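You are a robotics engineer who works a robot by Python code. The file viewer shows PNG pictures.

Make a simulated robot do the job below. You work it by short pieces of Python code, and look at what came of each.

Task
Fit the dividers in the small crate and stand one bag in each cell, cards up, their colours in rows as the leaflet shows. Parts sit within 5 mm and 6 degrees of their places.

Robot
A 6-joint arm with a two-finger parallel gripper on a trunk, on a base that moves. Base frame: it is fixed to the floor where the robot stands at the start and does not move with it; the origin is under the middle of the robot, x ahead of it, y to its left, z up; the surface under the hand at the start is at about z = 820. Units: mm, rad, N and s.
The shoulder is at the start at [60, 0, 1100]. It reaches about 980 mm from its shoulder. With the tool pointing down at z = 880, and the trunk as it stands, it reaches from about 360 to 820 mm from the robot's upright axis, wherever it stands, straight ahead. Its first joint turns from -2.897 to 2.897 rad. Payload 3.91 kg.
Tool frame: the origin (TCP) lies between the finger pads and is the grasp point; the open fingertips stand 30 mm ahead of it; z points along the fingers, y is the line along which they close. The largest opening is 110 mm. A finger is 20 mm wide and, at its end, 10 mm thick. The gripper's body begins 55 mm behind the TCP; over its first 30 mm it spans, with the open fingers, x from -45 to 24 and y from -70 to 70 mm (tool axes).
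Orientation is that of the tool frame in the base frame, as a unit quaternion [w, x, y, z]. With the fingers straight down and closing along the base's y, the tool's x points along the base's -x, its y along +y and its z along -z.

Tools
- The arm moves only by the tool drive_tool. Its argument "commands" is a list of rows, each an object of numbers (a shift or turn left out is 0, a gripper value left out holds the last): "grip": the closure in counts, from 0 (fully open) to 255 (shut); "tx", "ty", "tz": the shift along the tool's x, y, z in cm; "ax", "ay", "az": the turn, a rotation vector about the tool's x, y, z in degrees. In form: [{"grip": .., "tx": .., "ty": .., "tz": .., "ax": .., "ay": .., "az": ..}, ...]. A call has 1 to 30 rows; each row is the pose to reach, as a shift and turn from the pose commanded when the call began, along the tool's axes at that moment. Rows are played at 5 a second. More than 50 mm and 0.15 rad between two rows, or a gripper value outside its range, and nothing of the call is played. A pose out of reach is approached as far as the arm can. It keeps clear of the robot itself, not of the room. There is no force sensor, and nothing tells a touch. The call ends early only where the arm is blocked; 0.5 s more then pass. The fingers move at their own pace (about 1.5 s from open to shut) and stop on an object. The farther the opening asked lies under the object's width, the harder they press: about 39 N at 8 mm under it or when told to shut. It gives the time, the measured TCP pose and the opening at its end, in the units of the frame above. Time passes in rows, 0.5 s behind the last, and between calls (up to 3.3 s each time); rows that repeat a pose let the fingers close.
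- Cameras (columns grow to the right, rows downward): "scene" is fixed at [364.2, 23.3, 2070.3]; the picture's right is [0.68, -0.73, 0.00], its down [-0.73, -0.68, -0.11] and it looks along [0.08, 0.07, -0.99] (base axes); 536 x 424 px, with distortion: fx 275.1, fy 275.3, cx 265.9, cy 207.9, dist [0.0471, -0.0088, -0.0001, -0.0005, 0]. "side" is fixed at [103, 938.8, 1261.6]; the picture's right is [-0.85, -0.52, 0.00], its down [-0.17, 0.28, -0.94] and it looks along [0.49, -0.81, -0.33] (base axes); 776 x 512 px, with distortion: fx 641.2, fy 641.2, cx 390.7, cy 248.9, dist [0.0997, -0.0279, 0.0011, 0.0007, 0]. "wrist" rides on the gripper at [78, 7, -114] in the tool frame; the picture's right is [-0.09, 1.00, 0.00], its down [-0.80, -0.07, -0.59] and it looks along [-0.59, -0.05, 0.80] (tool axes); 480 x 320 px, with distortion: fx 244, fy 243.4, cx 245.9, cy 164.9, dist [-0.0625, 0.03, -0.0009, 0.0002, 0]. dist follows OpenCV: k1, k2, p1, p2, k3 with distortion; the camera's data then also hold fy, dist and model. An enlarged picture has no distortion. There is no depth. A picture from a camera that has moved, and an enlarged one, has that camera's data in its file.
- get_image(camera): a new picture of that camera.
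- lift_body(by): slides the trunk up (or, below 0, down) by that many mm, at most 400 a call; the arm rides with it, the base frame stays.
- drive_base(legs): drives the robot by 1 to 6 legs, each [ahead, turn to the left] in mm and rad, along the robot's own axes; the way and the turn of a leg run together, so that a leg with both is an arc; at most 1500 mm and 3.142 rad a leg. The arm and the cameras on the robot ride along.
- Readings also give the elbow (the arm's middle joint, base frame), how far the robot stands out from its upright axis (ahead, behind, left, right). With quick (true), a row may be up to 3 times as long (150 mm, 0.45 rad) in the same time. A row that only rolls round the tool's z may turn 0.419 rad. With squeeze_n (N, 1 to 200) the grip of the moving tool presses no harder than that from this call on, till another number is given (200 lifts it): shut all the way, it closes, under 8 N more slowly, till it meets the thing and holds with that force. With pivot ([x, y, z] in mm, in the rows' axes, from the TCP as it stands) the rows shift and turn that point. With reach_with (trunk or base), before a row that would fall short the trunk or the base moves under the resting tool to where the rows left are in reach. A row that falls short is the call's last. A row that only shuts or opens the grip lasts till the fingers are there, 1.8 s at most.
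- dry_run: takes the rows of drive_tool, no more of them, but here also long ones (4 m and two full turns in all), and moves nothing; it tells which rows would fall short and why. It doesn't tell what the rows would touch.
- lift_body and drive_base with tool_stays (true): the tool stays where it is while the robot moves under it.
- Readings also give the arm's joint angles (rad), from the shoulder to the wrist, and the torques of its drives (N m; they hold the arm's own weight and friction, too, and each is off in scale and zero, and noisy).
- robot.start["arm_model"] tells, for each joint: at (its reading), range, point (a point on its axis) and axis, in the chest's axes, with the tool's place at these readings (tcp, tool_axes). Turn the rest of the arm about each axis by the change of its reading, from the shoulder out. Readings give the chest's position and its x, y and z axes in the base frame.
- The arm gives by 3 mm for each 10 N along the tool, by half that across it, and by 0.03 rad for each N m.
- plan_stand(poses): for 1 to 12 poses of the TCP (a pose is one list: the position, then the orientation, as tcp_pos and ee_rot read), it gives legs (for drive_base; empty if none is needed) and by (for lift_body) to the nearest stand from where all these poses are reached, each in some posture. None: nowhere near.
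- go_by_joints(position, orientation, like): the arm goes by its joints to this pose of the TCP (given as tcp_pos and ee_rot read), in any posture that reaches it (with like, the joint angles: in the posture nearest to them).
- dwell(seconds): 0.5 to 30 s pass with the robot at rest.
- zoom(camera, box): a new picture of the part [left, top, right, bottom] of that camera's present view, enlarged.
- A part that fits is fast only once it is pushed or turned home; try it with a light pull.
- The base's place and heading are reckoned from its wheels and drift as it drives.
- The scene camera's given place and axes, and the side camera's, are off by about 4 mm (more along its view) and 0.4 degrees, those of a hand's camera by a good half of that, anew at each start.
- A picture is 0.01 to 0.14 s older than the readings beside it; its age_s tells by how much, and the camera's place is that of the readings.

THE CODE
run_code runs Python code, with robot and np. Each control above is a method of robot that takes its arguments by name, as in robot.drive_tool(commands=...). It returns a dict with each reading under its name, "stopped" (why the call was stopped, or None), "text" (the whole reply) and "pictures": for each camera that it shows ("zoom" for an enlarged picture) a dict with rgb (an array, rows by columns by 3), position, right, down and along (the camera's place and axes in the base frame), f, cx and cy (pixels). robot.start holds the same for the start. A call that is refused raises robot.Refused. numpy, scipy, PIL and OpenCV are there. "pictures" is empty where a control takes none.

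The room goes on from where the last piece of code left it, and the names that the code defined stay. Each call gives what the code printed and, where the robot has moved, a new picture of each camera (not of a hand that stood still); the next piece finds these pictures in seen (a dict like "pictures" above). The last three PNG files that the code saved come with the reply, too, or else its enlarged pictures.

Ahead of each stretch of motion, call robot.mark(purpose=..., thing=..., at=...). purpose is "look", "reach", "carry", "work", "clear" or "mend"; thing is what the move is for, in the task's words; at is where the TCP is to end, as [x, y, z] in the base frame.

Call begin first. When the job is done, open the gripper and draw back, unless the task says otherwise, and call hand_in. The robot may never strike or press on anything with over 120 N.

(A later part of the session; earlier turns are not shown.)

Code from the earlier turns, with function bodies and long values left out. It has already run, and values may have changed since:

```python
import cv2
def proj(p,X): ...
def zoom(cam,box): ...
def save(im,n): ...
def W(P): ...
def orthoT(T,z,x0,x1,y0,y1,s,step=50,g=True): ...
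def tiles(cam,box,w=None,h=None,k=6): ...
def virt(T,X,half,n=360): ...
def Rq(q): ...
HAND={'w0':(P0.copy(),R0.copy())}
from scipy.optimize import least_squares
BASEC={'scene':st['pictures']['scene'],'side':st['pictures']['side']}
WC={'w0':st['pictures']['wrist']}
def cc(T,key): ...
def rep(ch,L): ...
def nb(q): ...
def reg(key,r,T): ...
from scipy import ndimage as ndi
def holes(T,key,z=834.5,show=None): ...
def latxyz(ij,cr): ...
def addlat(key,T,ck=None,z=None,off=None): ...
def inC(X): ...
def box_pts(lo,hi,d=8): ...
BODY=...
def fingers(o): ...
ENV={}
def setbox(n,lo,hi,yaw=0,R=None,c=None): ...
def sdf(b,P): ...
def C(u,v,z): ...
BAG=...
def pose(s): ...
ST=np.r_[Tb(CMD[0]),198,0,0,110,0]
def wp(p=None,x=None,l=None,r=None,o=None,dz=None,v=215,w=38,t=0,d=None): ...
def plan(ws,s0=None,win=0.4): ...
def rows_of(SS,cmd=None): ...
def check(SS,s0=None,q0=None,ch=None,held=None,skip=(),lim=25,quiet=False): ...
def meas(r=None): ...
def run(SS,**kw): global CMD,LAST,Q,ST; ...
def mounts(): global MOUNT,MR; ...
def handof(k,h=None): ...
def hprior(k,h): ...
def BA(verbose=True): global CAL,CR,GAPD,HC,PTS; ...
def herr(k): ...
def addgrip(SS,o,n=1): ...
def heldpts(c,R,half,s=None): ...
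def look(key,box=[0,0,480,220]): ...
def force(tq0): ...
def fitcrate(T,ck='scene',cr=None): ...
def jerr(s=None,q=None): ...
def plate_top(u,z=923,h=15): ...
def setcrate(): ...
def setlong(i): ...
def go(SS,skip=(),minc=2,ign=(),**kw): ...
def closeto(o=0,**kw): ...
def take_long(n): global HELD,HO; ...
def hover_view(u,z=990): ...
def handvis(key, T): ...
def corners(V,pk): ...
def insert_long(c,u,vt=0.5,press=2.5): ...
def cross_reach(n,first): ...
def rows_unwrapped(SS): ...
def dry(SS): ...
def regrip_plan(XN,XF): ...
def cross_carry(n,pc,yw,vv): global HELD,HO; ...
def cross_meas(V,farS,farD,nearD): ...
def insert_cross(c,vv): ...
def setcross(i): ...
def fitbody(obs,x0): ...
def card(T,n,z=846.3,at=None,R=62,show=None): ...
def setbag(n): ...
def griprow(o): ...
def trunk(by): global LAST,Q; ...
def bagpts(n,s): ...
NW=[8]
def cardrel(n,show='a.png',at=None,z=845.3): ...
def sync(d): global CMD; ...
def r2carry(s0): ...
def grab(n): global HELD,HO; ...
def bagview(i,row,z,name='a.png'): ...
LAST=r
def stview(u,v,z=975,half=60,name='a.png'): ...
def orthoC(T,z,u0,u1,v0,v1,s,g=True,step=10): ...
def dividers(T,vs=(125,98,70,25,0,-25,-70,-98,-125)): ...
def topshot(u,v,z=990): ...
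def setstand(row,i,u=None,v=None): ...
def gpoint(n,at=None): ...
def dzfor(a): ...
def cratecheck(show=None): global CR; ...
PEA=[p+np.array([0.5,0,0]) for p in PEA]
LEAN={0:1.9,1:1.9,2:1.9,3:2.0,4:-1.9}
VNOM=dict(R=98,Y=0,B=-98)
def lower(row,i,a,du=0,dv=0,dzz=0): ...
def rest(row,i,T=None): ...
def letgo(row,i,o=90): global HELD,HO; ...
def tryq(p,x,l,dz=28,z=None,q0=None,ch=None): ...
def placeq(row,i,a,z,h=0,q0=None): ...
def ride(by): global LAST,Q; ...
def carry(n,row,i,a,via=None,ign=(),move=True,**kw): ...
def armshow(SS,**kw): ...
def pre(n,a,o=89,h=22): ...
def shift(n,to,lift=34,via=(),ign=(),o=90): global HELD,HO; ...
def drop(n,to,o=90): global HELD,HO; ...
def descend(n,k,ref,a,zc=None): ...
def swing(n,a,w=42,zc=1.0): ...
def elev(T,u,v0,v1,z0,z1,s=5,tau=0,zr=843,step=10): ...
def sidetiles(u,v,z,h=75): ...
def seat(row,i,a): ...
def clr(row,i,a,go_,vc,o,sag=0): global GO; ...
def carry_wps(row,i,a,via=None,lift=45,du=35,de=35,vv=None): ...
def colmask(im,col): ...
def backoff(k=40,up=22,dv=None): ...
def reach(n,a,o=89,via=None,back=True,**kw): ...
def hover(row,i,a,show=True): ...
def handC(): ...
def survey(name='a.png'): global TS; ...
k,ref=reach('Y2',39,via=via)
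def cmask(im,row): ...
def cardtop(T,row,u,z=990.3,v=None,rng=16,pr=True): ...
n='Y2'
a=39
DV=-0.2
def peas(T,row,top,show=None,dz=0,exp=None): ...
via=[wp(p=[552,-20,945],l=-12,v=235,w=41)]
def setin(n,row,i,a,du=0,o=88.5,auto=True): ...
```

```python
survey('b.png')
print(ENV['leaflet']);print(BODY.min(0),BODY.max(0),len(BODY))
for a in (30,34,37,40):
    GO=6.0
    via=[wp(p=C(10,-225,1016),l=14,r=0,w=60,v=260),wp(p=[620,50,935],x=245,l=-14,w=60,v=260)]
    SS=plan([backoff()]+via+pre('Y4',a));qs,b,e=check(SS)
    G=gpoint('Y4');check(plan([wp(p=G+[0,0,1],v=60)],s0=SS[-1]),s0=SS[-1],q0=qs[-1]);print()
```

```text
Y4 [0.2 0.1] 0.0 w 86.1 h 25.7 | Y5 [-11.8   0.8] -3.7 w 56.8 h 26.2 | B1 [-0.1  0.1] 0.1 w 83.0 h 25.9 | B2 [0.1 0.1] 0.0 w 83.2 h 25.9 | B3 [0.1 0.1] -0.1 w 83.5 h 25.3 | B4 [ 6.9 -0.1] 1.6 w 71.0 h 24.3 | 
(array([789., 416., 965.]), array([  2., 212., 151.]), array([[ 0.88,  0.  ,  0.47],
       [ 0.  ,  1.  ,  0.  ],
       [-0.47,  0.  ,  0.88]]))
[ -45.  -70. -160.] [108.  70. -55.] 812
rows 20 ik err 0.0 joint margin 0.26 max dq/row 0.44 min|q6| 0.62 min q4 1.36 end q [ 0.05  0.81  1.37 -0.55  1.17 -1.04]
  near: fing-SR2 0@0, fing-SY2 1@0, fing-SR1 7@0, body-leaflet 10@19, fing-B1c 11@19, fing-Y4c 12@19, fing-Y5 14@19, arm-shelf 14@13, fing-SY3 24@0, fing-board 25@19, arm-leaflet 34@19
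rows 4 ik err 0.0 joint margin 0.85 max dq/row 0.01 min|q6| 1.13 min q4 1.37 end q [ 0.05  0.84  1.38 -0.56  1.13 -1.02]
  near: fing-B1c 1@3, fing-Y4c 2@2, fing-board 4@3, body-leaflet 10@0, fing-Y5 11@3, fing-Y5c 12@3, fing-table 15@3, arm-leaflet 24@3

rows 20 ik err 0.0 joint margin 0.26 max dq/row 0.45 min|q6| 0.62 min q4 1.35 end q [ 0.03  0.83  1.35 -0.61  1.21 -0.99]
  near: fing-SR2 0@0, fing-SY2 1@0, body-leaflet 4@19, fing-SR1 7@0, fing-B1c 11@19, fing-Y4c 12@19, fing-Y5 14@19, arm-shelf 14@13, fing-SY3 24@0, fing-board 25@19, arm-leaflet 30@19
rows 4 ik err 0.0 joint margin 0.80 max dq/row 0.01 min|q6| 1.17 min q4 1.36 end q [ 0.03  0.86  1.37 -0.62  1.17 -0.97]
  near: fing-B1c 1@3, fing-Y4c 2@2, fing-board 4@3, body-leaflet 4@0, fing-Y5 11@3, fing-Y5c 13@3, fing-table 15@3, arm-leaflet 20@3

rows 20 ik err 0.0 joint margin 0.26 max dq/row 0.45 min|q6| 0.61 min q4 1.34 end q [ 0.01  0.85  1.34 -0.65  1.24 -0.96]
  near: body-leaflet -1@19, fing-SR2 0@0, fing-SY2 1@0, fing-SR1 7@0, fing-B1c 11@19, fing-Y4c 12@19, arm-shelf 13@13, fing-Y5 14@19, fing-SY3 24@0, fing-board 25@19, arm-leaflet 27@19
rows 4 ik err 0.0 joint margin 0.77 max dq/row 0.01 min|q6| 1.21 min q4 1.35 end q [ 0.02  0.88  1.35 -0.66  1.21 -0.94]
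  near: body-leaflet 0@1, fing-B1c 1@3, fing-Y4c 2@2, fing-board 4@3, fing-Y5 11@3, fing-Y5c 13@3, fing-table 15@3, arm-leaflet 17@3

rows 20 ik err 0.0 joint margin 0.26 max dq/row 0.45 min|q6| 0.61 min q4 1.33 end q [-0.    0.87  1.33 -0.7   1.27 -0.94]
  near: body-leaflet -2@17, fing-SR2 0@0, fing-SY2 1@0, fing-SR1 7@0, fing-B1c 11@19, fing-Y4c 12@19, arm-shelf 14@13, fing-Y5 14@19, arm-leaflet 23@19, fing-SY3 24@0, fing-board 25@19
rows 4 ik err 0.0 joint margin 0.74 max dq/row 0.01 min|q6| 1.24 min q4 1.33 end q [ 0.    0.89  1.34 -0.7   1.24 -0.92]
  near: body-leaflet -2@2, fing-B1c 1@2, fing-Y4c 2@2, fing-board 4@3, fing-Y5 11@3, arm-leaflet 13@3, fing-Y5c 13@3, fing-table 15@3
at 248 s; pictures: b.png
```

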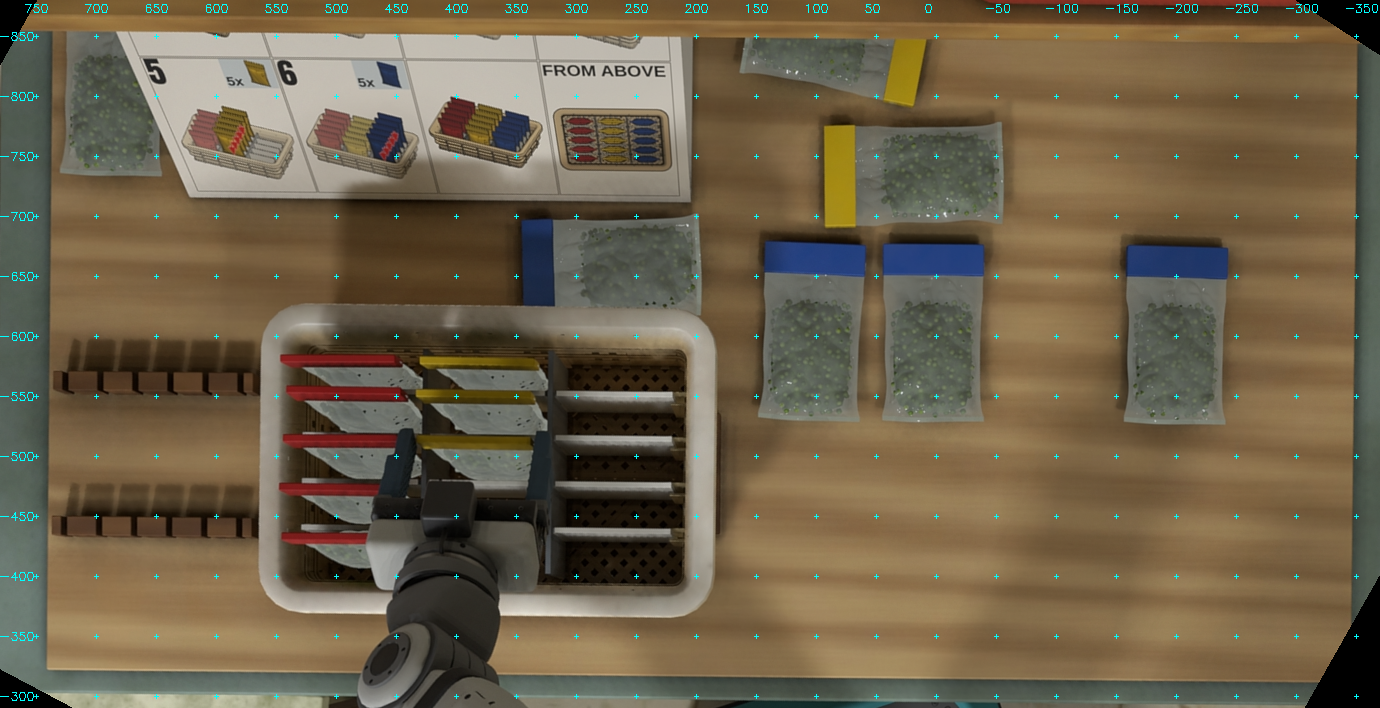

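```python
print(np.unique(BODY[:,2]).round(0))
cam=BODY[BODY[:,0]>40];print(cam.min(0),cam.max(0))
def wire(im,p,lo,hi,pos,R,col):
    c=np.array([[x,y,z] for x in(lo[0],hi[0]) for y in(lo[1],hi[1]) for z in(lo[2],hi[2])],float);uv=proj(p,W(c@R.T+pos))
    for i in range(8):
        for b in(1,2,4):
            if i&b==0: cv2.line(im,tuple(uv[i].round().astype(int)),tuple(uv[i|b].round().astype(int)),col,1,cv2.LINE_AA)
pos,R=meas();X=W(pos-R[:,2]*95)
ps=proj(cc([BASEC['side']],'side')[0],X)[0];pt=proj(cc([BASEC['scene']],'scene')[0],X)[0]
qa=virt(cc(tiles('side',[ps[0]-100,ps[1]-100,ps[0]+100,ps[1]+100]),'side'),X,125,720);qb=virt(cc([zoom('scene',[pt[0]-55,pt[1]-44,pt[0]+56,pt[1]+44])],'scene'),X,125,720)
ims=[]
for q in(qa,qb):
    im=q['rgb'].copy();wire(im,q,(-25,-63,-115),(25,63,-55),pos,R,(0,255,0));wire(im,q,(-46,-20,-110),(-24,20,-55),pos,R,(255,0,255));wire(im,q,(-40,-40,-175),(40,40,-115),pos,R,(0,255,255));ims.append(im)
save(np.hstack(ims),'a.png')
```

```text
[-160. -146. -140. -135. -124. -120. -114. -105. -103.  -95.  -87.  -79.  -71.  -63.  -55.]
[  68.  -10. -146.] [ 108.   24. -103.]
at 248 s; pictures: a.png
```

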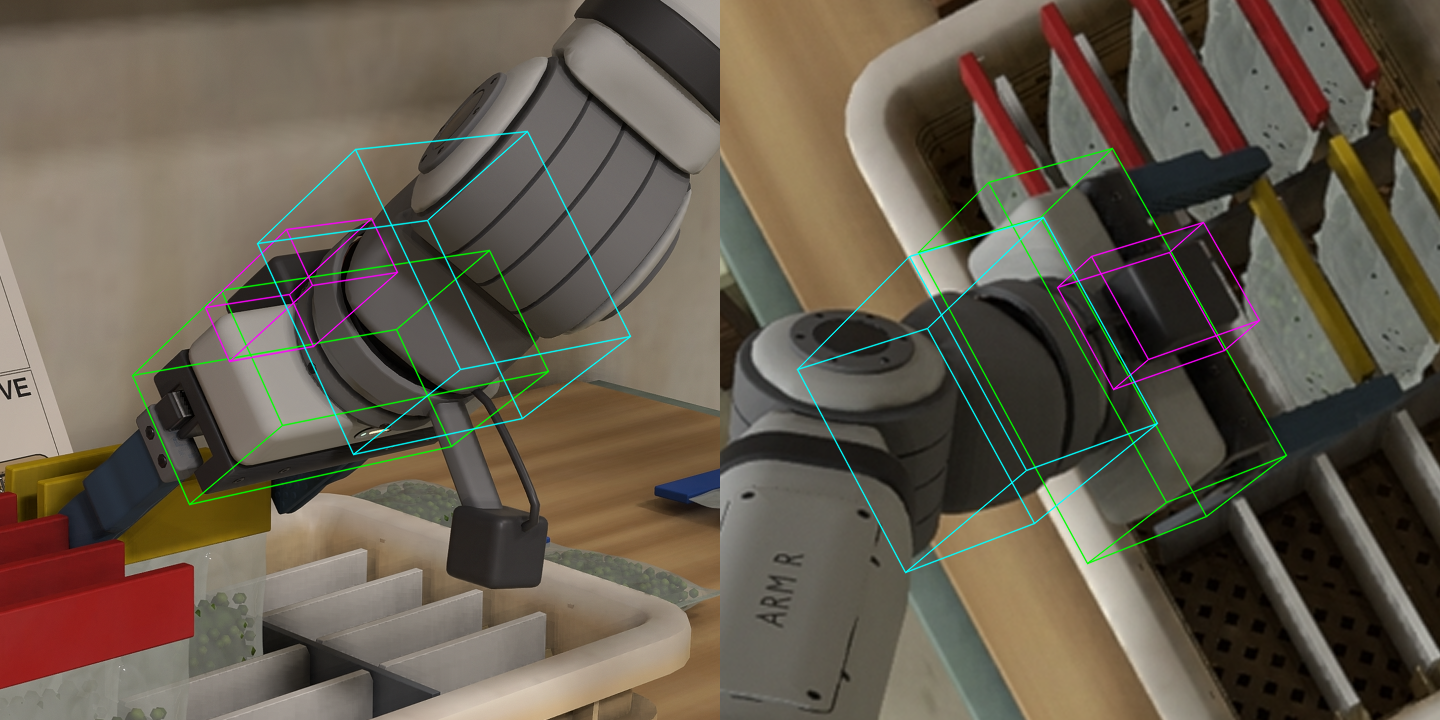

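```python
BODY0=BODY.copy()
th=np.linspace(0,2*np.pi,24,endpoint=False)
cyl=np.array([[41*np.cos(t),41*np.sin(t),z] for t in th for z in np.arange(-110,-181,-10)])
BODY=np.vstack([box_pts((-25,-63,-115),(25,63,-55),8),box_pts((-46,-20,-110),(-24,20,-55),8),cyl,cam,box_pts((25,-5,-140),(70,20,-118),8)])
for a in (34,37,40):
    GO=6.0
    via=[wp(p=C(10,-225,1016),l=14,r=0,w=60,v=260),wp(p=[590,50,925],x=240,l=-14,w=60,v=260)]
    SS=plan([backoff()]+via+pre('Y4',a));qs,b,e=check(SS)
    G=gpoint('Y4');check(plan([wp(p=G+[0,0,1],v=60)],s0=SS[-1]),s0=SS[-1],q0=qs[-1]);print(clr('Y',1,a,6,-1.5,88.5,-2.3))
```

```text
rows 20 ik err 0.0 joint margin 0.26 max dq/row 0.45 min|q6| 0.62 min q4 1.35 end q [ 0.03  0.83  1.35 -0.61  1.21 -0.99]
  near: fing-SR2 0@0, fing-SY2 1@0, fing-SR1 7@0, fing-B1c 11@19, fing-Y4c 12@19, body-leaflet 14@19, fing-Y5 14@19, fing-SY3 24@0, fing-board 25@19, arm-shelf 25@15, arm-leaflet 30@19
rows 4 ik err 0.0 joint margin 0.80 max dq/row 0.01 min|q6| 1.17 min q4 1.36 end q [ 0.03  0.86  1.37 -0.62  1.17 -0.97]
  near: fing-B1c 1@3, fing-Y4c 2@2, fing-board 4@3, fing-Y5 11@3, fing-Y5c 13@3, body-leaflet 13@3, fing-table 15@3, arm-leaflet 20@3
{'SR1': np.float64(3.6), 'SR0': np.float64(1.9)}
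rows 20 ik err 0.0 joint margin 0.26 max dq/row 0.45 min|q6| 0.61 min q4 1.34 end q [ 0.01  0.85  1.34 -0.65  1.24 -0.96]
  near: fing-SR2 0@0, fing-SY2 1@0, fing-SR1 7@0, body-leaflet 8@19, fing-B1c 11@19, fing-Y4c 12@19, fing-Y5 14@19, fing-SY3 24@0, fing-board 25@19, arm-leaflet 27@19, arm-shelf 28@15
rows 4 ik err 0.0 joint margin 0.77 max dq/row 0.01 min|q6| 1.21 min q4 1.35 end q [ 0.02  0.88  1.35 -0.66  1.21 -0.94]
  near: fing-B1c 1@3, fing-Y4c 2@2, fing-board 4@3, body-leaflet 8@0, fing-Y5 11@3, fing-Y5c 13@3, fing-table 15@3, arm-leaflet 17@3
{'SR1': np.float64(3.6), 'SR0': np.float64(3.5)}
rows 20 ik err 0.0 joint margin 0.26 max dq/row 0.45 min|q6| 0.61 min q4 1.33 end q [-0.    0.87  1.33 -0.7   1.27 -0.94]
  near: fing-SR2 0@0, fing-SY2 1@0, body-leaflet 3@19, fing-SR1 7@0, fing-B1c 11@19, fing-Y4c 12@19, fing-Y5 14@19, arm-leaflet 23@19, fing-SY3 24@0, fing-board 25@19, arm-shelf 30@13
rows 4 ik err 0.0 joint margin 0.74 max dq/row 0.01 min|q6| 1.24 min q4 1.33 end q [ 0.    0.89  1.34 -0.7   1.24 -0.92]
  near: fing-B1c 1@2, fing-Y4c 2@2, body-leaflet 3@0, fing-board 4@3, fing-Y5 11@3, arm-leaflet 13@3, fing-Y5c 13@3, fing-table 15@3
{'SR1': np.float64(3.6), 'SR0': np.float64(5.2)}
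at 248 s; pictures: none, as the robot has not moved
```

```python
GO=6.0;BV=-0.3
BAG['Y4']=(733.4+1.3,81.1,90.4)   # aimed 1.3 mm away from the blue card beside it
via=[wp(p=C(10,-225,1016),l=14,r=0,w=55,v=260),wp(p=[590,50,925],x=240,l=-14,w=55,v=260)]
k,ref=reach('Y4',35,via=via)
for r_,i in (('R',2),('Y',2),('Y',3),('Y',4)): rest(r_,i)
```

```text
every row is in reach
rows 20 ik err 0.0 joint margin 0.27 max dq/row 0.45 min|q6| 0.61 min q4 1.34 end q [ 0.02  0.84  1.34 -0.63  1.22 -0.99]
  near: fing-SR2 0@0, fing-SY2 1@0, fing-SR1 7@0, body-leaflet 12@19, fing-B1c 12@19, fing-Y4c 12@19, fing-Y5 12@19, fing-SY3 24@0, fing-board 25@19, arm-shelf 25@15, arm-leaflet 27@19
t 252.2 stopped None open 88.8 tcp [732.4 102.8 884.6] err [-2.1 -2.8 -2.5] [ 0.04 -0.09 -0.02] q [ 0.02  0.84  1.36 -0.63  1.21 -0.98] trunk 185.0
Y4 {'c': array([733.8,  80.2]), 'a': np.float64(90.5), 'h': np.float64(25.8), 'w': np.float64(83.5), 'fill': np.float64(1.01)} hand ref [732.8  87.9 863.2] cmd [734.6  90.1 865. ] card-hand [ 1.  -7.7] hand yaw -89.6
R 2 top +6.3 -2.0 yaw 0.7 seen 84 | lean 2.0 mid +3.7 -0.5 foot +1.2 pea [np.float64(-37.1)]
Y 2 top +6.4 -2.3 yaw 0.1 seen 84 | lean 2.1 mid +3.7 -0.8 foot +0.9 pea [np.float64(-24.1)]
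Y 3 top +4.3 -1.5 yaw -0.3 seen 84 | lean 1.6 mid +2.3 -0.0 foot +0.2 pea [np.float64(-31.9)]
Y 4 top -7.7 -3.5 yaw -0.3 seen 85 | lean -2.6 mid -4.4 -2.0 foot -1.1 pea [np.float64(-34.7)]
at 252 s; pictures: scene, wrist, side, a.png
```

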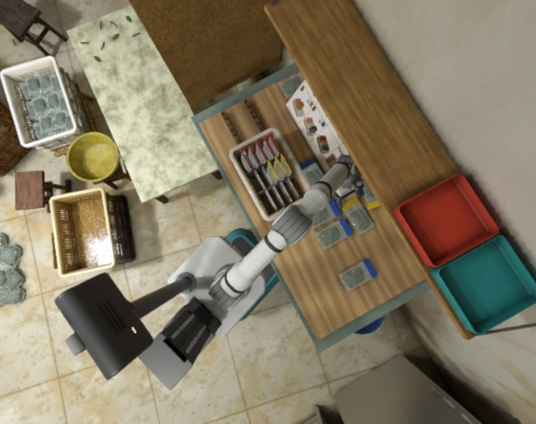

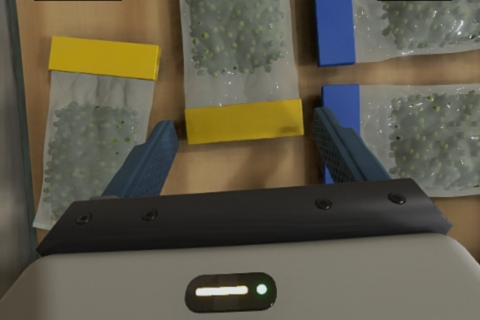

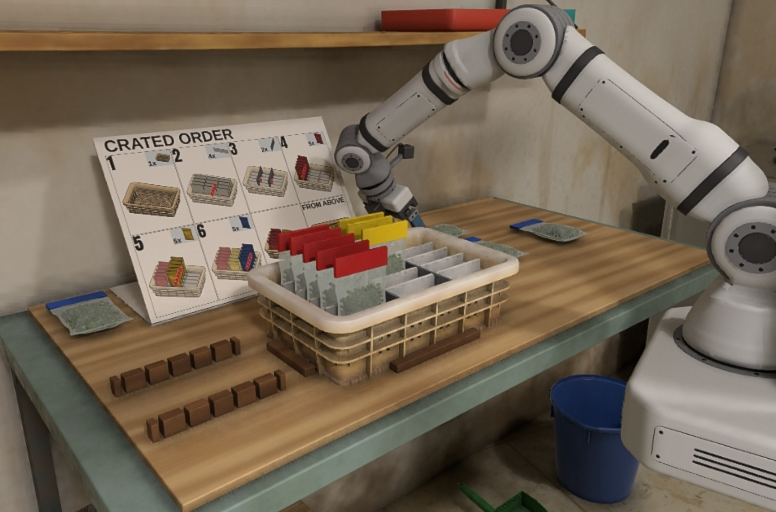

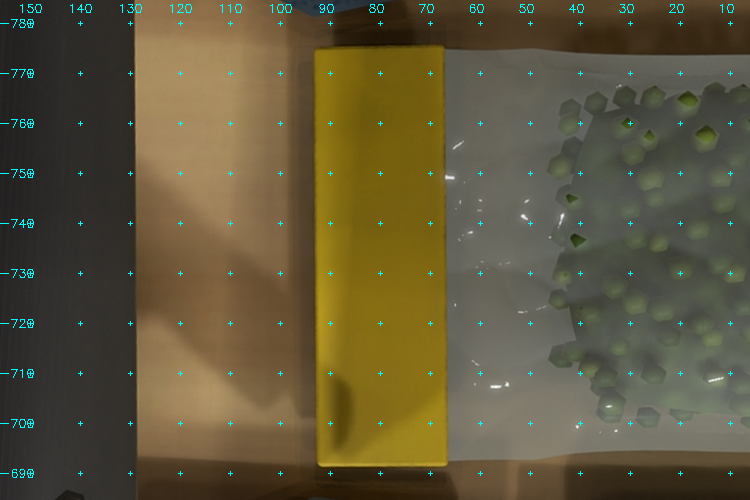

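```python
def wristsurvey(n,at,box,z=845.3,show='b.png'):
    key='w%d'%NW[0];NW[0]+=1
    T=tiles('wrist',box)
    WC[key]=nb(T[0]);HAND[key]=(np.array(LAST['tcp_pos']),Rq(LAST['ee_rot']))
    HC[key]=least_squares(lambda h:hprior(key,h),np.zeros(6),x_scale=[1,1,1,.002,.002,.002]).x
    Tc_=cc(T,key);k_=card(Tc_,n,z=z,at=at);u,v,_=at
    if show: save(orthoT(Tc_,z,u-70,u+95,v-60,v+160,4,10),show)
    del WC[key],HAND[key],HC[key];print(n,{a:b for a,b in k_.items() if a not in 'xy'});return k_
k5=wristsurvey('Y5',(833,25,-100),[0,10,190,250])
G=gpoint('Y4');G[0]=735.6;G[2]+=1.5;G[1]+=0.5
go(plan([wp(p=G,v=55)]),minc=0.0)
assert meas()[0][2]-pose(ST)[0][2]<1.5
BAG['Y4']=(735.6,81.3,90.4);grab('Y4')
```

```text
Y5 {'c': array([834.9,  23.6]), 'a': np.float64(-101.0), 'h': np.float64(25.8), 'w': np.float64(86.3), 'fill': np.float64(1.01)}
rows 4 ik err 0.0 joint margin 0.79 max dq/row 0.01 min|q6| 1.19 min q4 1.34 end q [ 0.03  0.87  1.35 -0.63  1.19 -0.97]
  near: fing-Y4c 0@3, fing-B1c 3@3, fing-board 4@3, fing-Y5 9@3, body-leaflet 10@3, fing-Y5c 11@3, fing-table 15@3, arm-leaflet 17@3
t 253.3 stopped None open 88.8 tcp [734.7 100.6 864.7] err [-0.8 -2.4 -1.9] [ 0.04 -0.09 -0.02] q [ 0.03  0.87  1.36 -0.64  1.18 -0.96] trunk 185.0
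t 254.2 stopped None open 83.0 tcp [735.  101.  864.9] err [-0.5 -2.1 -1.7] [-0.1   0.1  -0.18] q [ 0.03  0.87  1.35 -0.64  1.19 -0.96] trunk 185.0
at 254 s; pictures: scene, wrist, side, b.png
```

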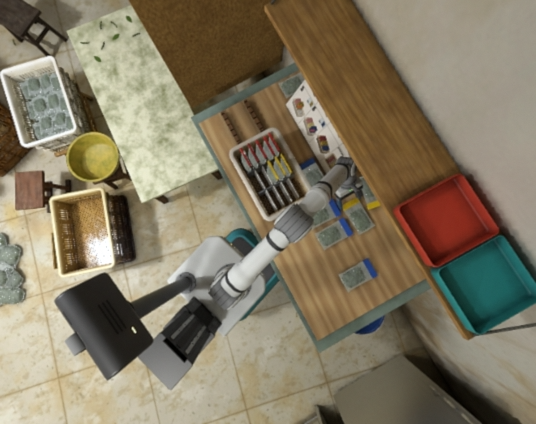

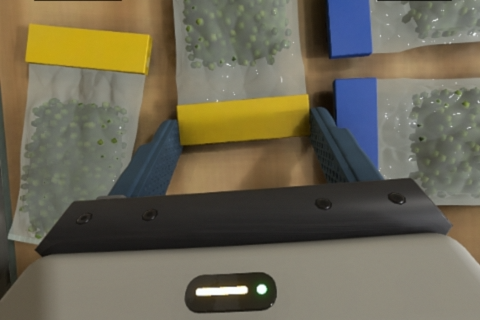

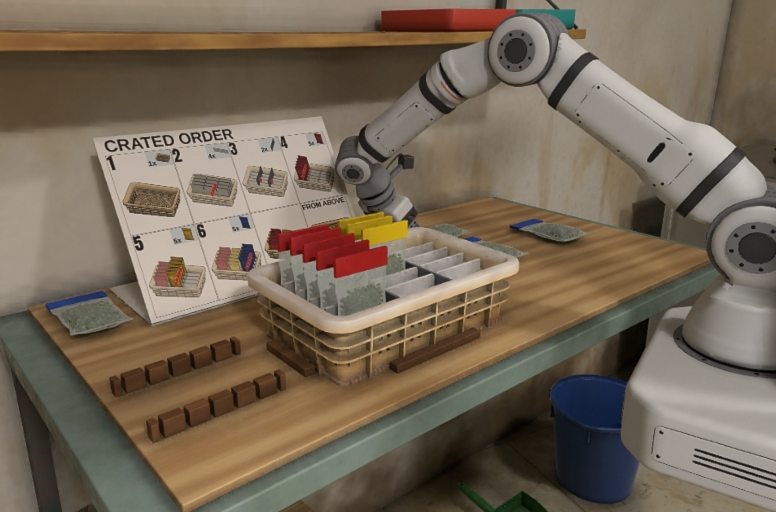

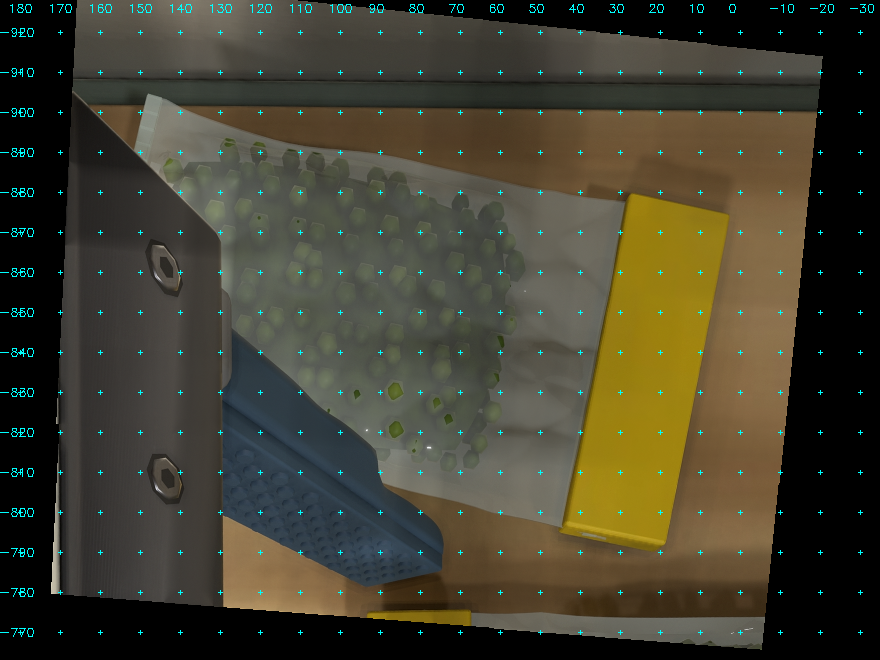

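```python
BAG['Y5']=(835.8,23.2,-101.0);setbag('Y5')
DV=0.2
via=[wp(p=[585,35,940],x=222,l=-16,v=235,w=41)]
SS=plan(carry_wps('Y',1,35,via,lift=42,de=33));qs,b,e=check(SS[2:],s0=SS[1])
assert min(v[0] for v in b.values())>7
carry('Y4','Y',1,35,via,lift=42,de=33)
du=hover('Y',1,35)
```

```text
rows 20 ik err 0.0 joint margin 0.35 max dq/row 0.37 min|q6| 0.76 min q4 1.36 end q [-0.82 -0.01  2.22 -1.24  0.9   1.98]
  near: held-SR1 11@19, held-X1 13@19, held-X0 13@19, held-SR0 18@19, held-D1 18@19, arm-shelf 18@6, held-D0 19@19, body-leaflet 21@0, held-B2c 22@0, held-rimR 23@12, held-B2 23@2, held-SY2 23@19, arm-leaflet 37@0
every row is in reach
rows 22 ik err 0.0 joint margin 0.35 max dq/row 0.37 min|q6| 0.76 min q4 1.34 end q [-0.82 -0.01  2.22 -1.24  0.9   1.98]
  near: held-board 3@0, fing-B1c 6@0, fing-board 8@0, held-SR1 11@21, body-leaflet 11@0, held-X1 13@21, held-X0 13@21, held-table 14@0, held-Y5c 14@0, held-B2c 16@1, held-B1c 16@0, fing-Y5 16@0, held-SR0 18@21, held-D1 18@21, fing-Y5c 18@0, arm-shelf 18@8, arm-leaflet 19@0, fing-table 19@0, held-D0 19@21, held-rimR 23@14, held-B2 23@4, held-SY2 23@21, held-Y5 24@0
t 258.9 stopped None open 83.0 tcp [ 430.5  357.7 1089.6] err [-1.2 -0.6 -1.9] [-0.16  0.12 -0.05] q [-0.82 -0.    2.22 -1.24  0.9   1.98] trunk 185.0
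want u -32.4 hand [ -33.3   -0.3 1074. ]
at 259 s; pictures: scene, wrist, side, a.png
```

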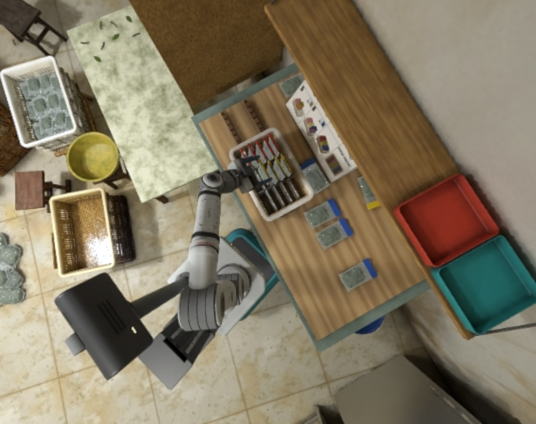

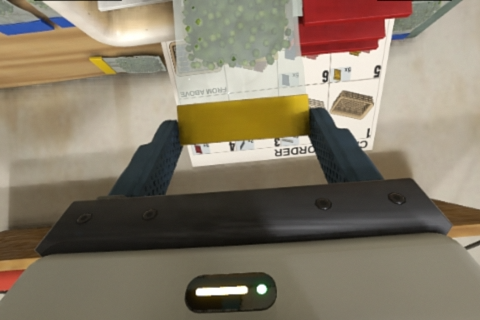

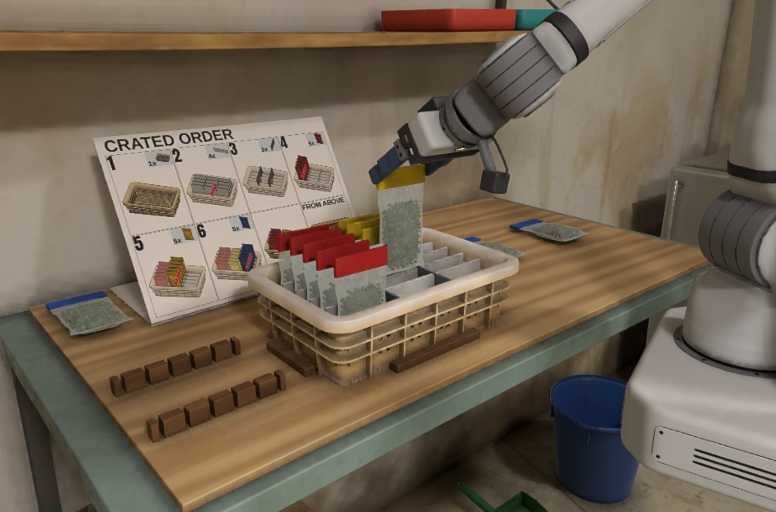

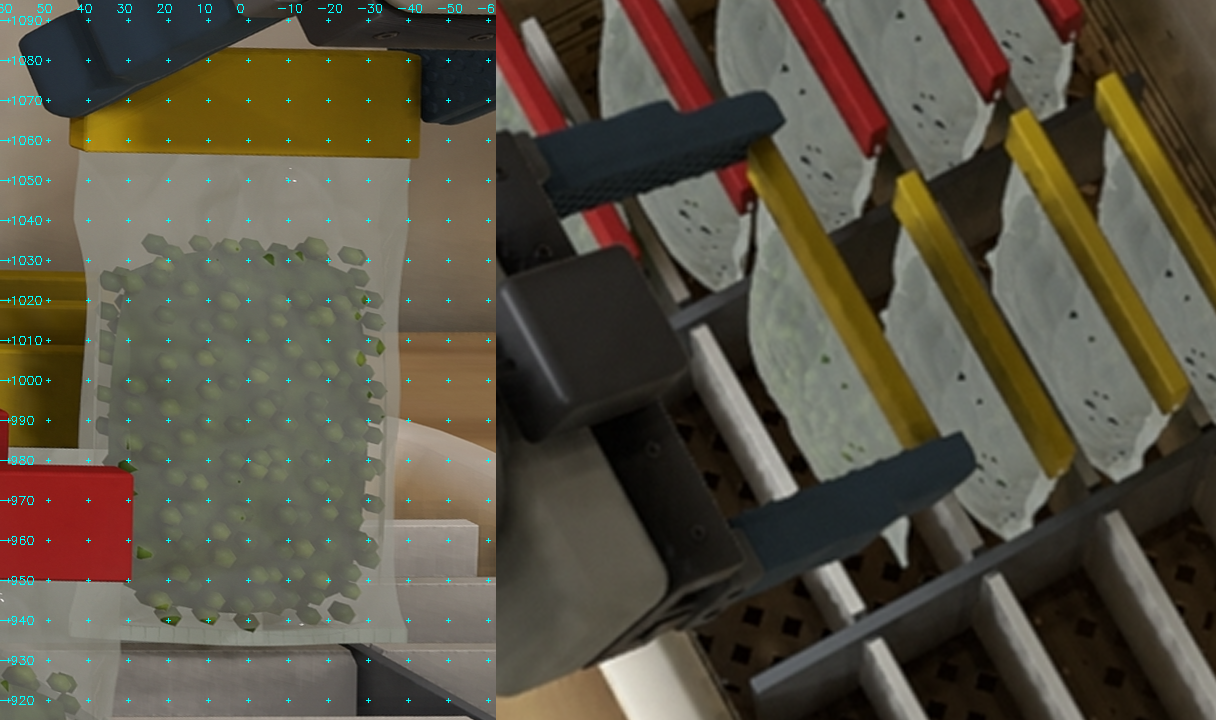

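```python
setin('Y4','Y',1,35,du=0.3,o=88.5)
for r_,i in (('R',0),('R',1),('Y',2)): rest(r_,i)
```

```text
rows 9 ik err 0.0 joint margin 0.23 max dq/row 0.07 min|q6| 0.83 min q4 2.23 end q [-0.81  0.16  2.33 -1.48  0.83  2.34]
  near: held-D1 -2@6, held-X1 2@1, held-D0 5@2, fing-SR0 5@8, fing-SR1 5@5, held-X0 5@8, held-board 10@8, held-SR1 11@0, held-SR0 18@0, held-SY2 20@8, held-table 21@8, held-SR2 22@8, fing-SR2 24@8, fing-SY2 24@8
t 261.1 stopped None open 83.0 tcp [ 433.5  356.9 1000.4] err [-0.9 -0.9  1.2] [-0.2   0.06  0.03] q [-0.81  0.16  2.33 -1.48  0.83  2.33] trunk 185.0
force [5.5 0.  4.5] want top u -29.8
Y card top u -29.7 v -4.5 yaw 0.8 seen 79
[-30.3  -1.  984.8] {'peas': [[np.float64(-31.7), np.float64(-0.8), np.float64(-37.787257709129165), np.float64(-32.1)]], 'lean': np.float64(2.3), 'mid_u': np.float64(-32.7), 'foot_u': np.float64(-35.6), 'roll': np.float64(-0.3), 'mid_v': np.float64(-0.6)}
t 261.9 stopped None open 88.7 tcp [433.7 357.  997.2] err [-0.7 -0.8 -2. ] [-0.3   0.04 -0.02] q [-0.81  0.16  2.33 -1.48  0.83  2.34] trunk 185.0
Y 1 top +7.0 -1.7 yaw 0.6 seen 83 | lean 2.4 mid +3.9 -0.2 foot +0.8 pea [np.float64(-29.0)]
hand [-30.1  -1.  981.6]
R 0 top +5.9 -1.8 yaw -0.3 seen 71 | lean 1.9 mid +3.5 -0.3 foot +1.1 pea [np.float64(-26.2)]
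R 1 top +6.2 +0.3 yaw 0.1 seen 83 | lean 2.1 mid +3.5 +1.8 foot +0.7 pea [np.float64(-36.4)]
Y 2 top +6.7 -1.7 yaw -0.4 seen 85 | lean 2.4 mid +3.6 -0.2 foot +0.5 pea [np.float64(-40.5)]
at 262 s; pictures: scene, wrist, side, a.png
```

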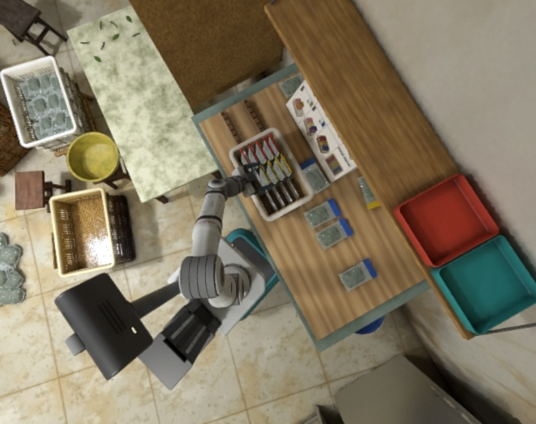

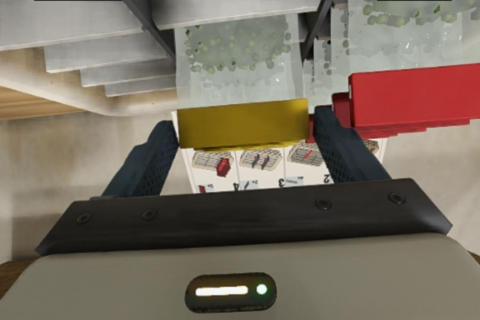

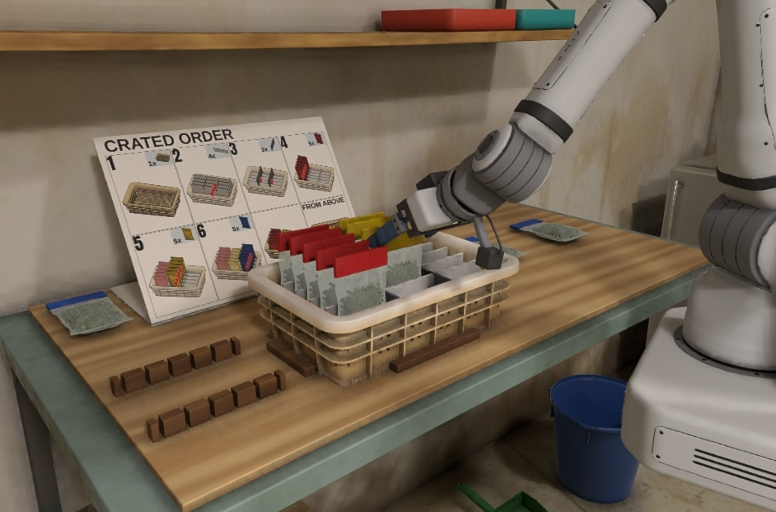

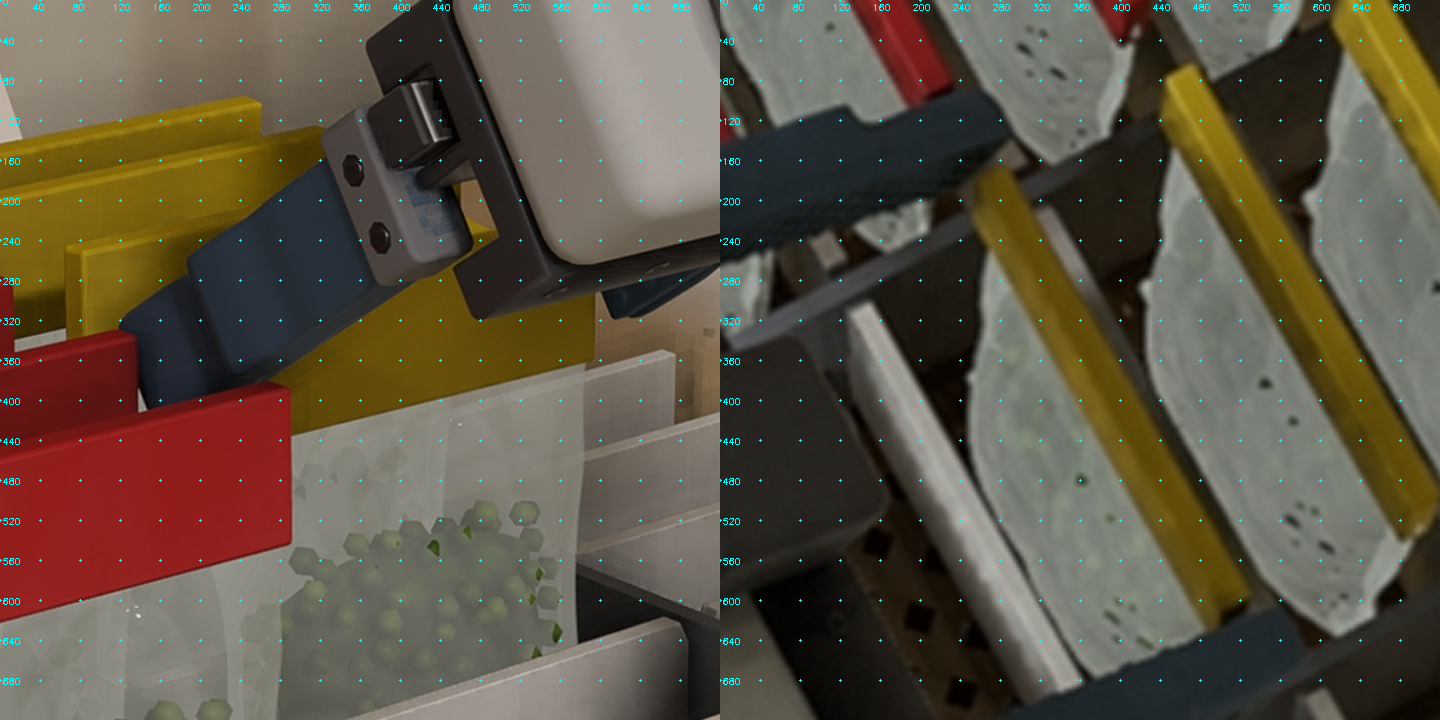

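```python
for a in (30,35):
    GO=4.0
    via=[wp(p=C(0,-225,1012),l=16,r=0,w=60,v=260),wp(p=[610,40,915],x=135,l=-8,w=60,v=260)]
    G=gpoint('Y5');an=BAG['Y5'][2]
    pr=[wp(p=G+[-14,0,48],x=180+an,l=-a+3,r=0,o=93,dz=dzfor(a),w=55,v=260),wp(p=G+[0,0,22],l=-a,v=100)]
    SS=plan([backoff()]+via+pr);qs,b,e=check(SS);dry(SS)
    check(plan([wp(p=G+[0,0,1],v=60)],s0=SS[-1]),s0=SS[-1],q0=qs[-1]);print(placeq('Y',0,a,1000)[0].round(2))
```

```text
rows 20 ik err 0.0 joint margin 0.19 max dq/row 0.49 min|q6| 0.60 min q4 0.98 end q [0.5  1.01 0.98 0.56 1.21 1.36]
  near: fing-SY1 1@0, fing-SR1 2@0, fing-SR0 6@0, fing-Y5c 12@19, arm-shelf 15@14, fing-board 25@19
every row is in reach
rows 4 ik err 0.0 joint margin 0.80 max dq/row 0.01 min|q6| 1.18 min q4 0.98 end q [0.5  1.03 0.99 0.57 1.18 1.34]
  near: fing-board 4@3, fing-Y5c 4@2, fing-table 15@3
[-0.94  0.18  0.    2.39 -1.5   0.97  2.46]
rows 20 ik err 0.0 joint margin 0.19 max dq/row 0.49 min|q6| 0.61 min q4 0.99 end q [0.52 1.02 0.99 0.65 1.23 1.3 ]
  near: fing-SY1 1@0, fing-SR1 2@0, fing-SR0 6@0, fing-Y5c 12@19, arm-shelf 16@14, fing-board 25@19
every row is in reach
rows 4 ik err 0.0 joint margin 0.78 max dq/row 0.01 min|q6| 1.20 min q4 0.99 end q [0.52 1.05 1.   0.66 1.2  1.27]
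  near: fing-board 4@3, fing-Y5c 4@2, fing-table 15@3
[-0.91  0.14  0.    2.36 -1.41  0.9   2.34]
at 262 s; pictures: scene, wrist, side
```

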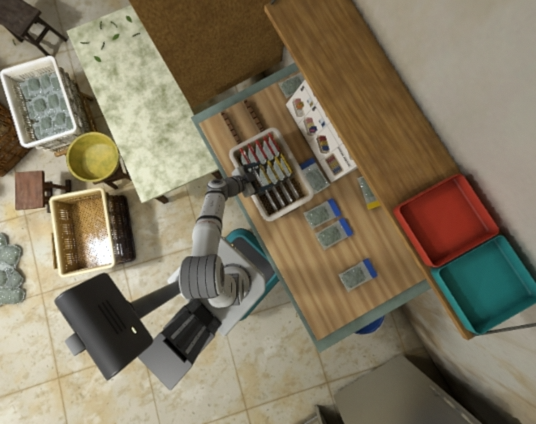

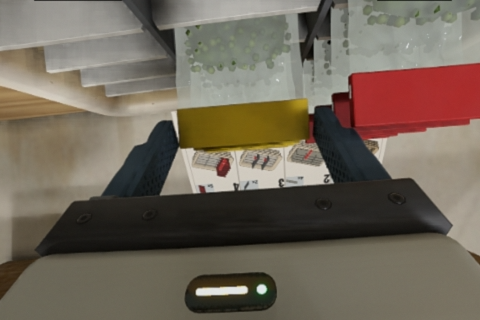

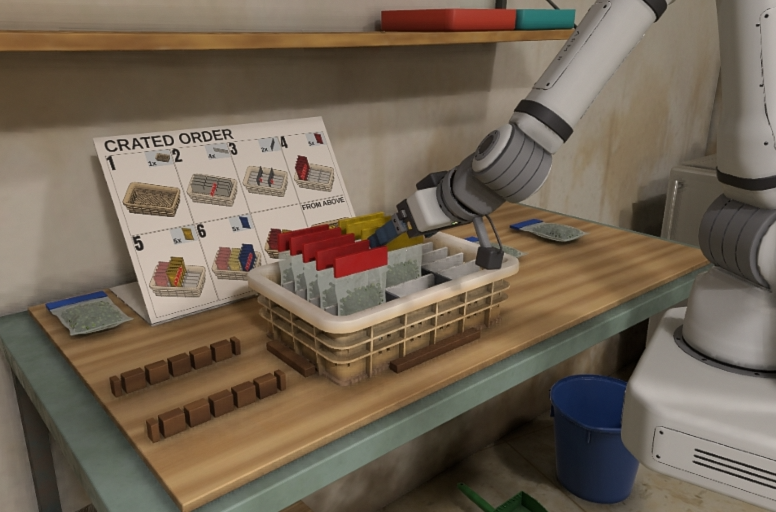

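```python
def reach2(n,ws,**kw):
    SS=plan(ws);assert dry(SS)
    qs,b,e=check(SS[2:],s0=SS[1],quiet=True);bad={k_:v for k_,v in b.items() if v[0]<7};assert not bad,bad
    robot.mark(purpose='reach',thing=dict(R='red',Y='yellow',B='blue')[n[0]]+' bag',at=W(pose(SS[-1])[0]-[0,0,22]).tolist())
    r=go(SS,quick=True,minc=-2.5,**kw);return cardrel(n)
a=35;GO=4.5;BV=-0.2;G=gpoint('Y5')
via=[wp(p=C(0,-225,1012),l=16,r=0,w=52,v=260),wp(p=[600,40,912],x=135,l=-14,w=55,v=260)]
pr=[wp(p=G+[-14,0,46],x=180+an,l=-a+2,r=0,o=93,dz=dzfor(a),w=55,v=260),wp(p=G+[0,0,22],l=-a,v=100)]
k,ref=reach2('Y5',[backoff()]+via+pr)
```

```text
every row is in reach
rows 21 ik err 0.0 joint margin 0.19 max dq/row 0.47 min|q6| 0.60 min q4 0.99 end q [0.52 1.02 0.99 0.65 1.23 1.3 ]
  near: fing-SY1 1@0, fing-SR1 2@0, fing-SR0 6@0, fing-Y5c 12@20, arm-shelf 23@15, fing-board 25@20
t 266.7 stopped None open 92.8 tcp [831.7   1.6 884.1] err [-0.3 -2.  -3. ] [ 0.11  0.15 -0.07] q [0.52 1.02 0.98 0.65 1.23 1.3 ] trunk 185.0
Y5 {'c': array([835.4,  24. ]), 'a': np.float64(-100.9), 'h': np.float64(25.8), 'w': np.float64(83.3), 'fill': np.float64(1.01)} hand ref [834.5  17.5 862.6] cmd [834.9  18.8 865. ] card-hand [0.9 6.5] hand yaw 78.9
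at 267 s; pictures: scene, wrist, side, a.png
```

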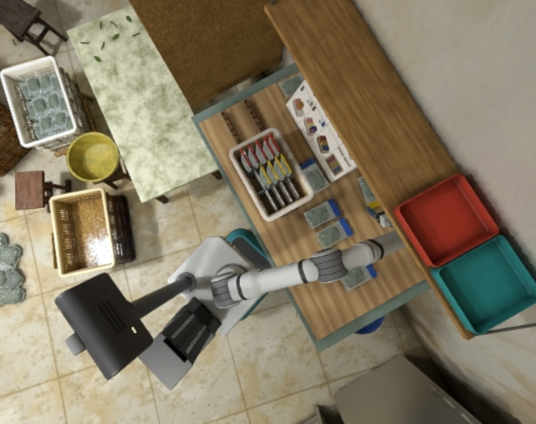

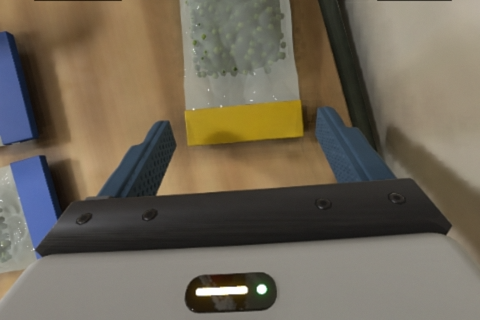

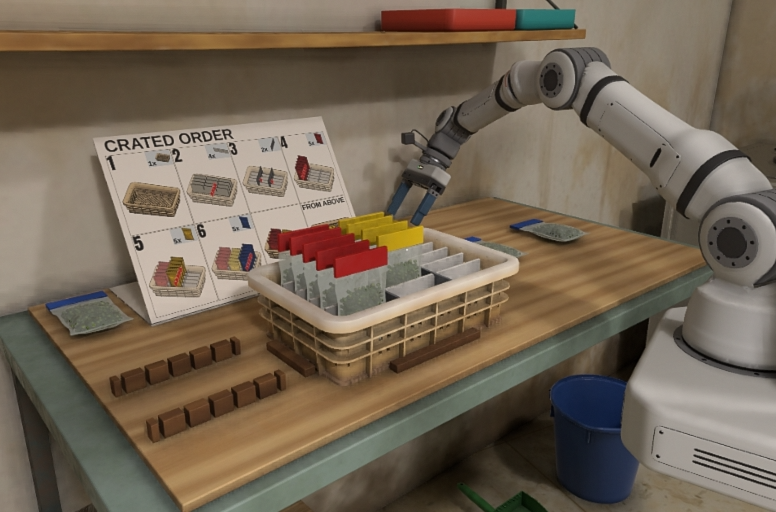

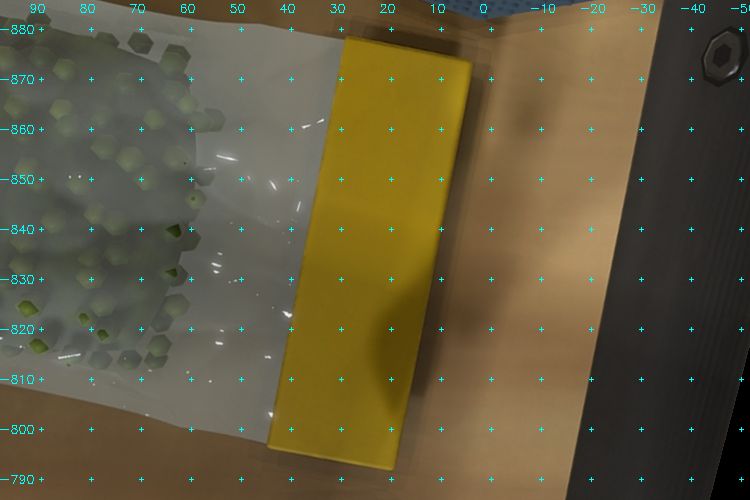

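```python
BAG['Y5']=(835.8,24.6,-101.0);setbag('Y5')
descend('Y5',k,ref,35,zc=1.6);grab('Y5')
DV=0.0
via=[wp(p=[690,5,893],x=112,l=-31,v=235,w=41),wp(p=[565,10,945],x=150,l=-14,v=235,w=41)]
SS=plan(carry_wps('Y',0,35,via,lift=34,de=35,du=50));qs,b,e=check(SS[2:],s0=SS[1]);print(qs[:,1].min())
assert min(v[0] for v in b.values())>7
carry('Y5','Y',0,35,via,lift=34,de=35,du=50)
du=hover('Y',0,35)
```

```text
rows 4 ik err 0.0 joint margin 0.78 max dq/row 0.01 min|q6| 1.20 min q4 0.99 end q [0.52 1.04 1.   0.66 1.2  1.28]
  near: fing-Y5c 4@3, fing-board 4@3, fing-table 15@3
t 267.9 stopped None open 92.8 tcp [832.7   3.9 863.8] err [ 0.5 -1.  -2.9] [ 0.11  0.15 -0.07] q [0.52 1.05 0.99 0.66 1.2  1.28] trunk 185.0
t 269.1 stopped None open 82.9 tcp [831.6   3.6 864.9] err [-0.6 -1.4 -1.8] [ 0.    0.25 -0.11] q [0.52 1.05 0.99 0.66 1.2  1.28] trunk 185.0
rows 21 ik err 0.0 joint margin 0.31 max dq/row 0.37 min|q6| 0.81 min q4 1.06 end q [-0.91 -0.04  2.26 -1.21  0.97  2.02]
  near: held-SR0 9@20, held-X0 13@20, held-X1 13@20, held-rimR 14@12, held-B1 17@3, held-D0 18@20, held-rimN 21@12, held-B2 21@4, arm-shelf 21@8, held-SY1 24@20
-0.2625290578424387
every row is in reach
rows 23 ik err 0.0 joint margin 0.31 max dq/row 0.37 min|q6| 0.81 min q4 0.99 end q [-0.91 -0.04  2.26 -1.21  0.97  2.02]
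  near: held-board 3@0, fing-board 8@0, held-SR0 9@22, held-X0 13@22, held-X1 13@22, held-rimR 14@14, held-table 14@0, held-B1 17@5, held-D0 18@22, fing-table 19@0, held-rimN 21@14, held-B2 21@6, arm-shelf 21@10, held-SY1 24@22
t 274.2 stopped None open 82.9 tcp [ 396.4  357.9 1090.1] err [ 1.  -0.7  0.1] [ 0.04 -0.22  0.41] q [-0.91 -0.04  2.26 -1.21  0.96  2.02] trunk 185.0
want u -68.8 hand [ -67.4   -0.3 1074.6]
at 274 s; pictures: scene, wrist, side, a.png
```

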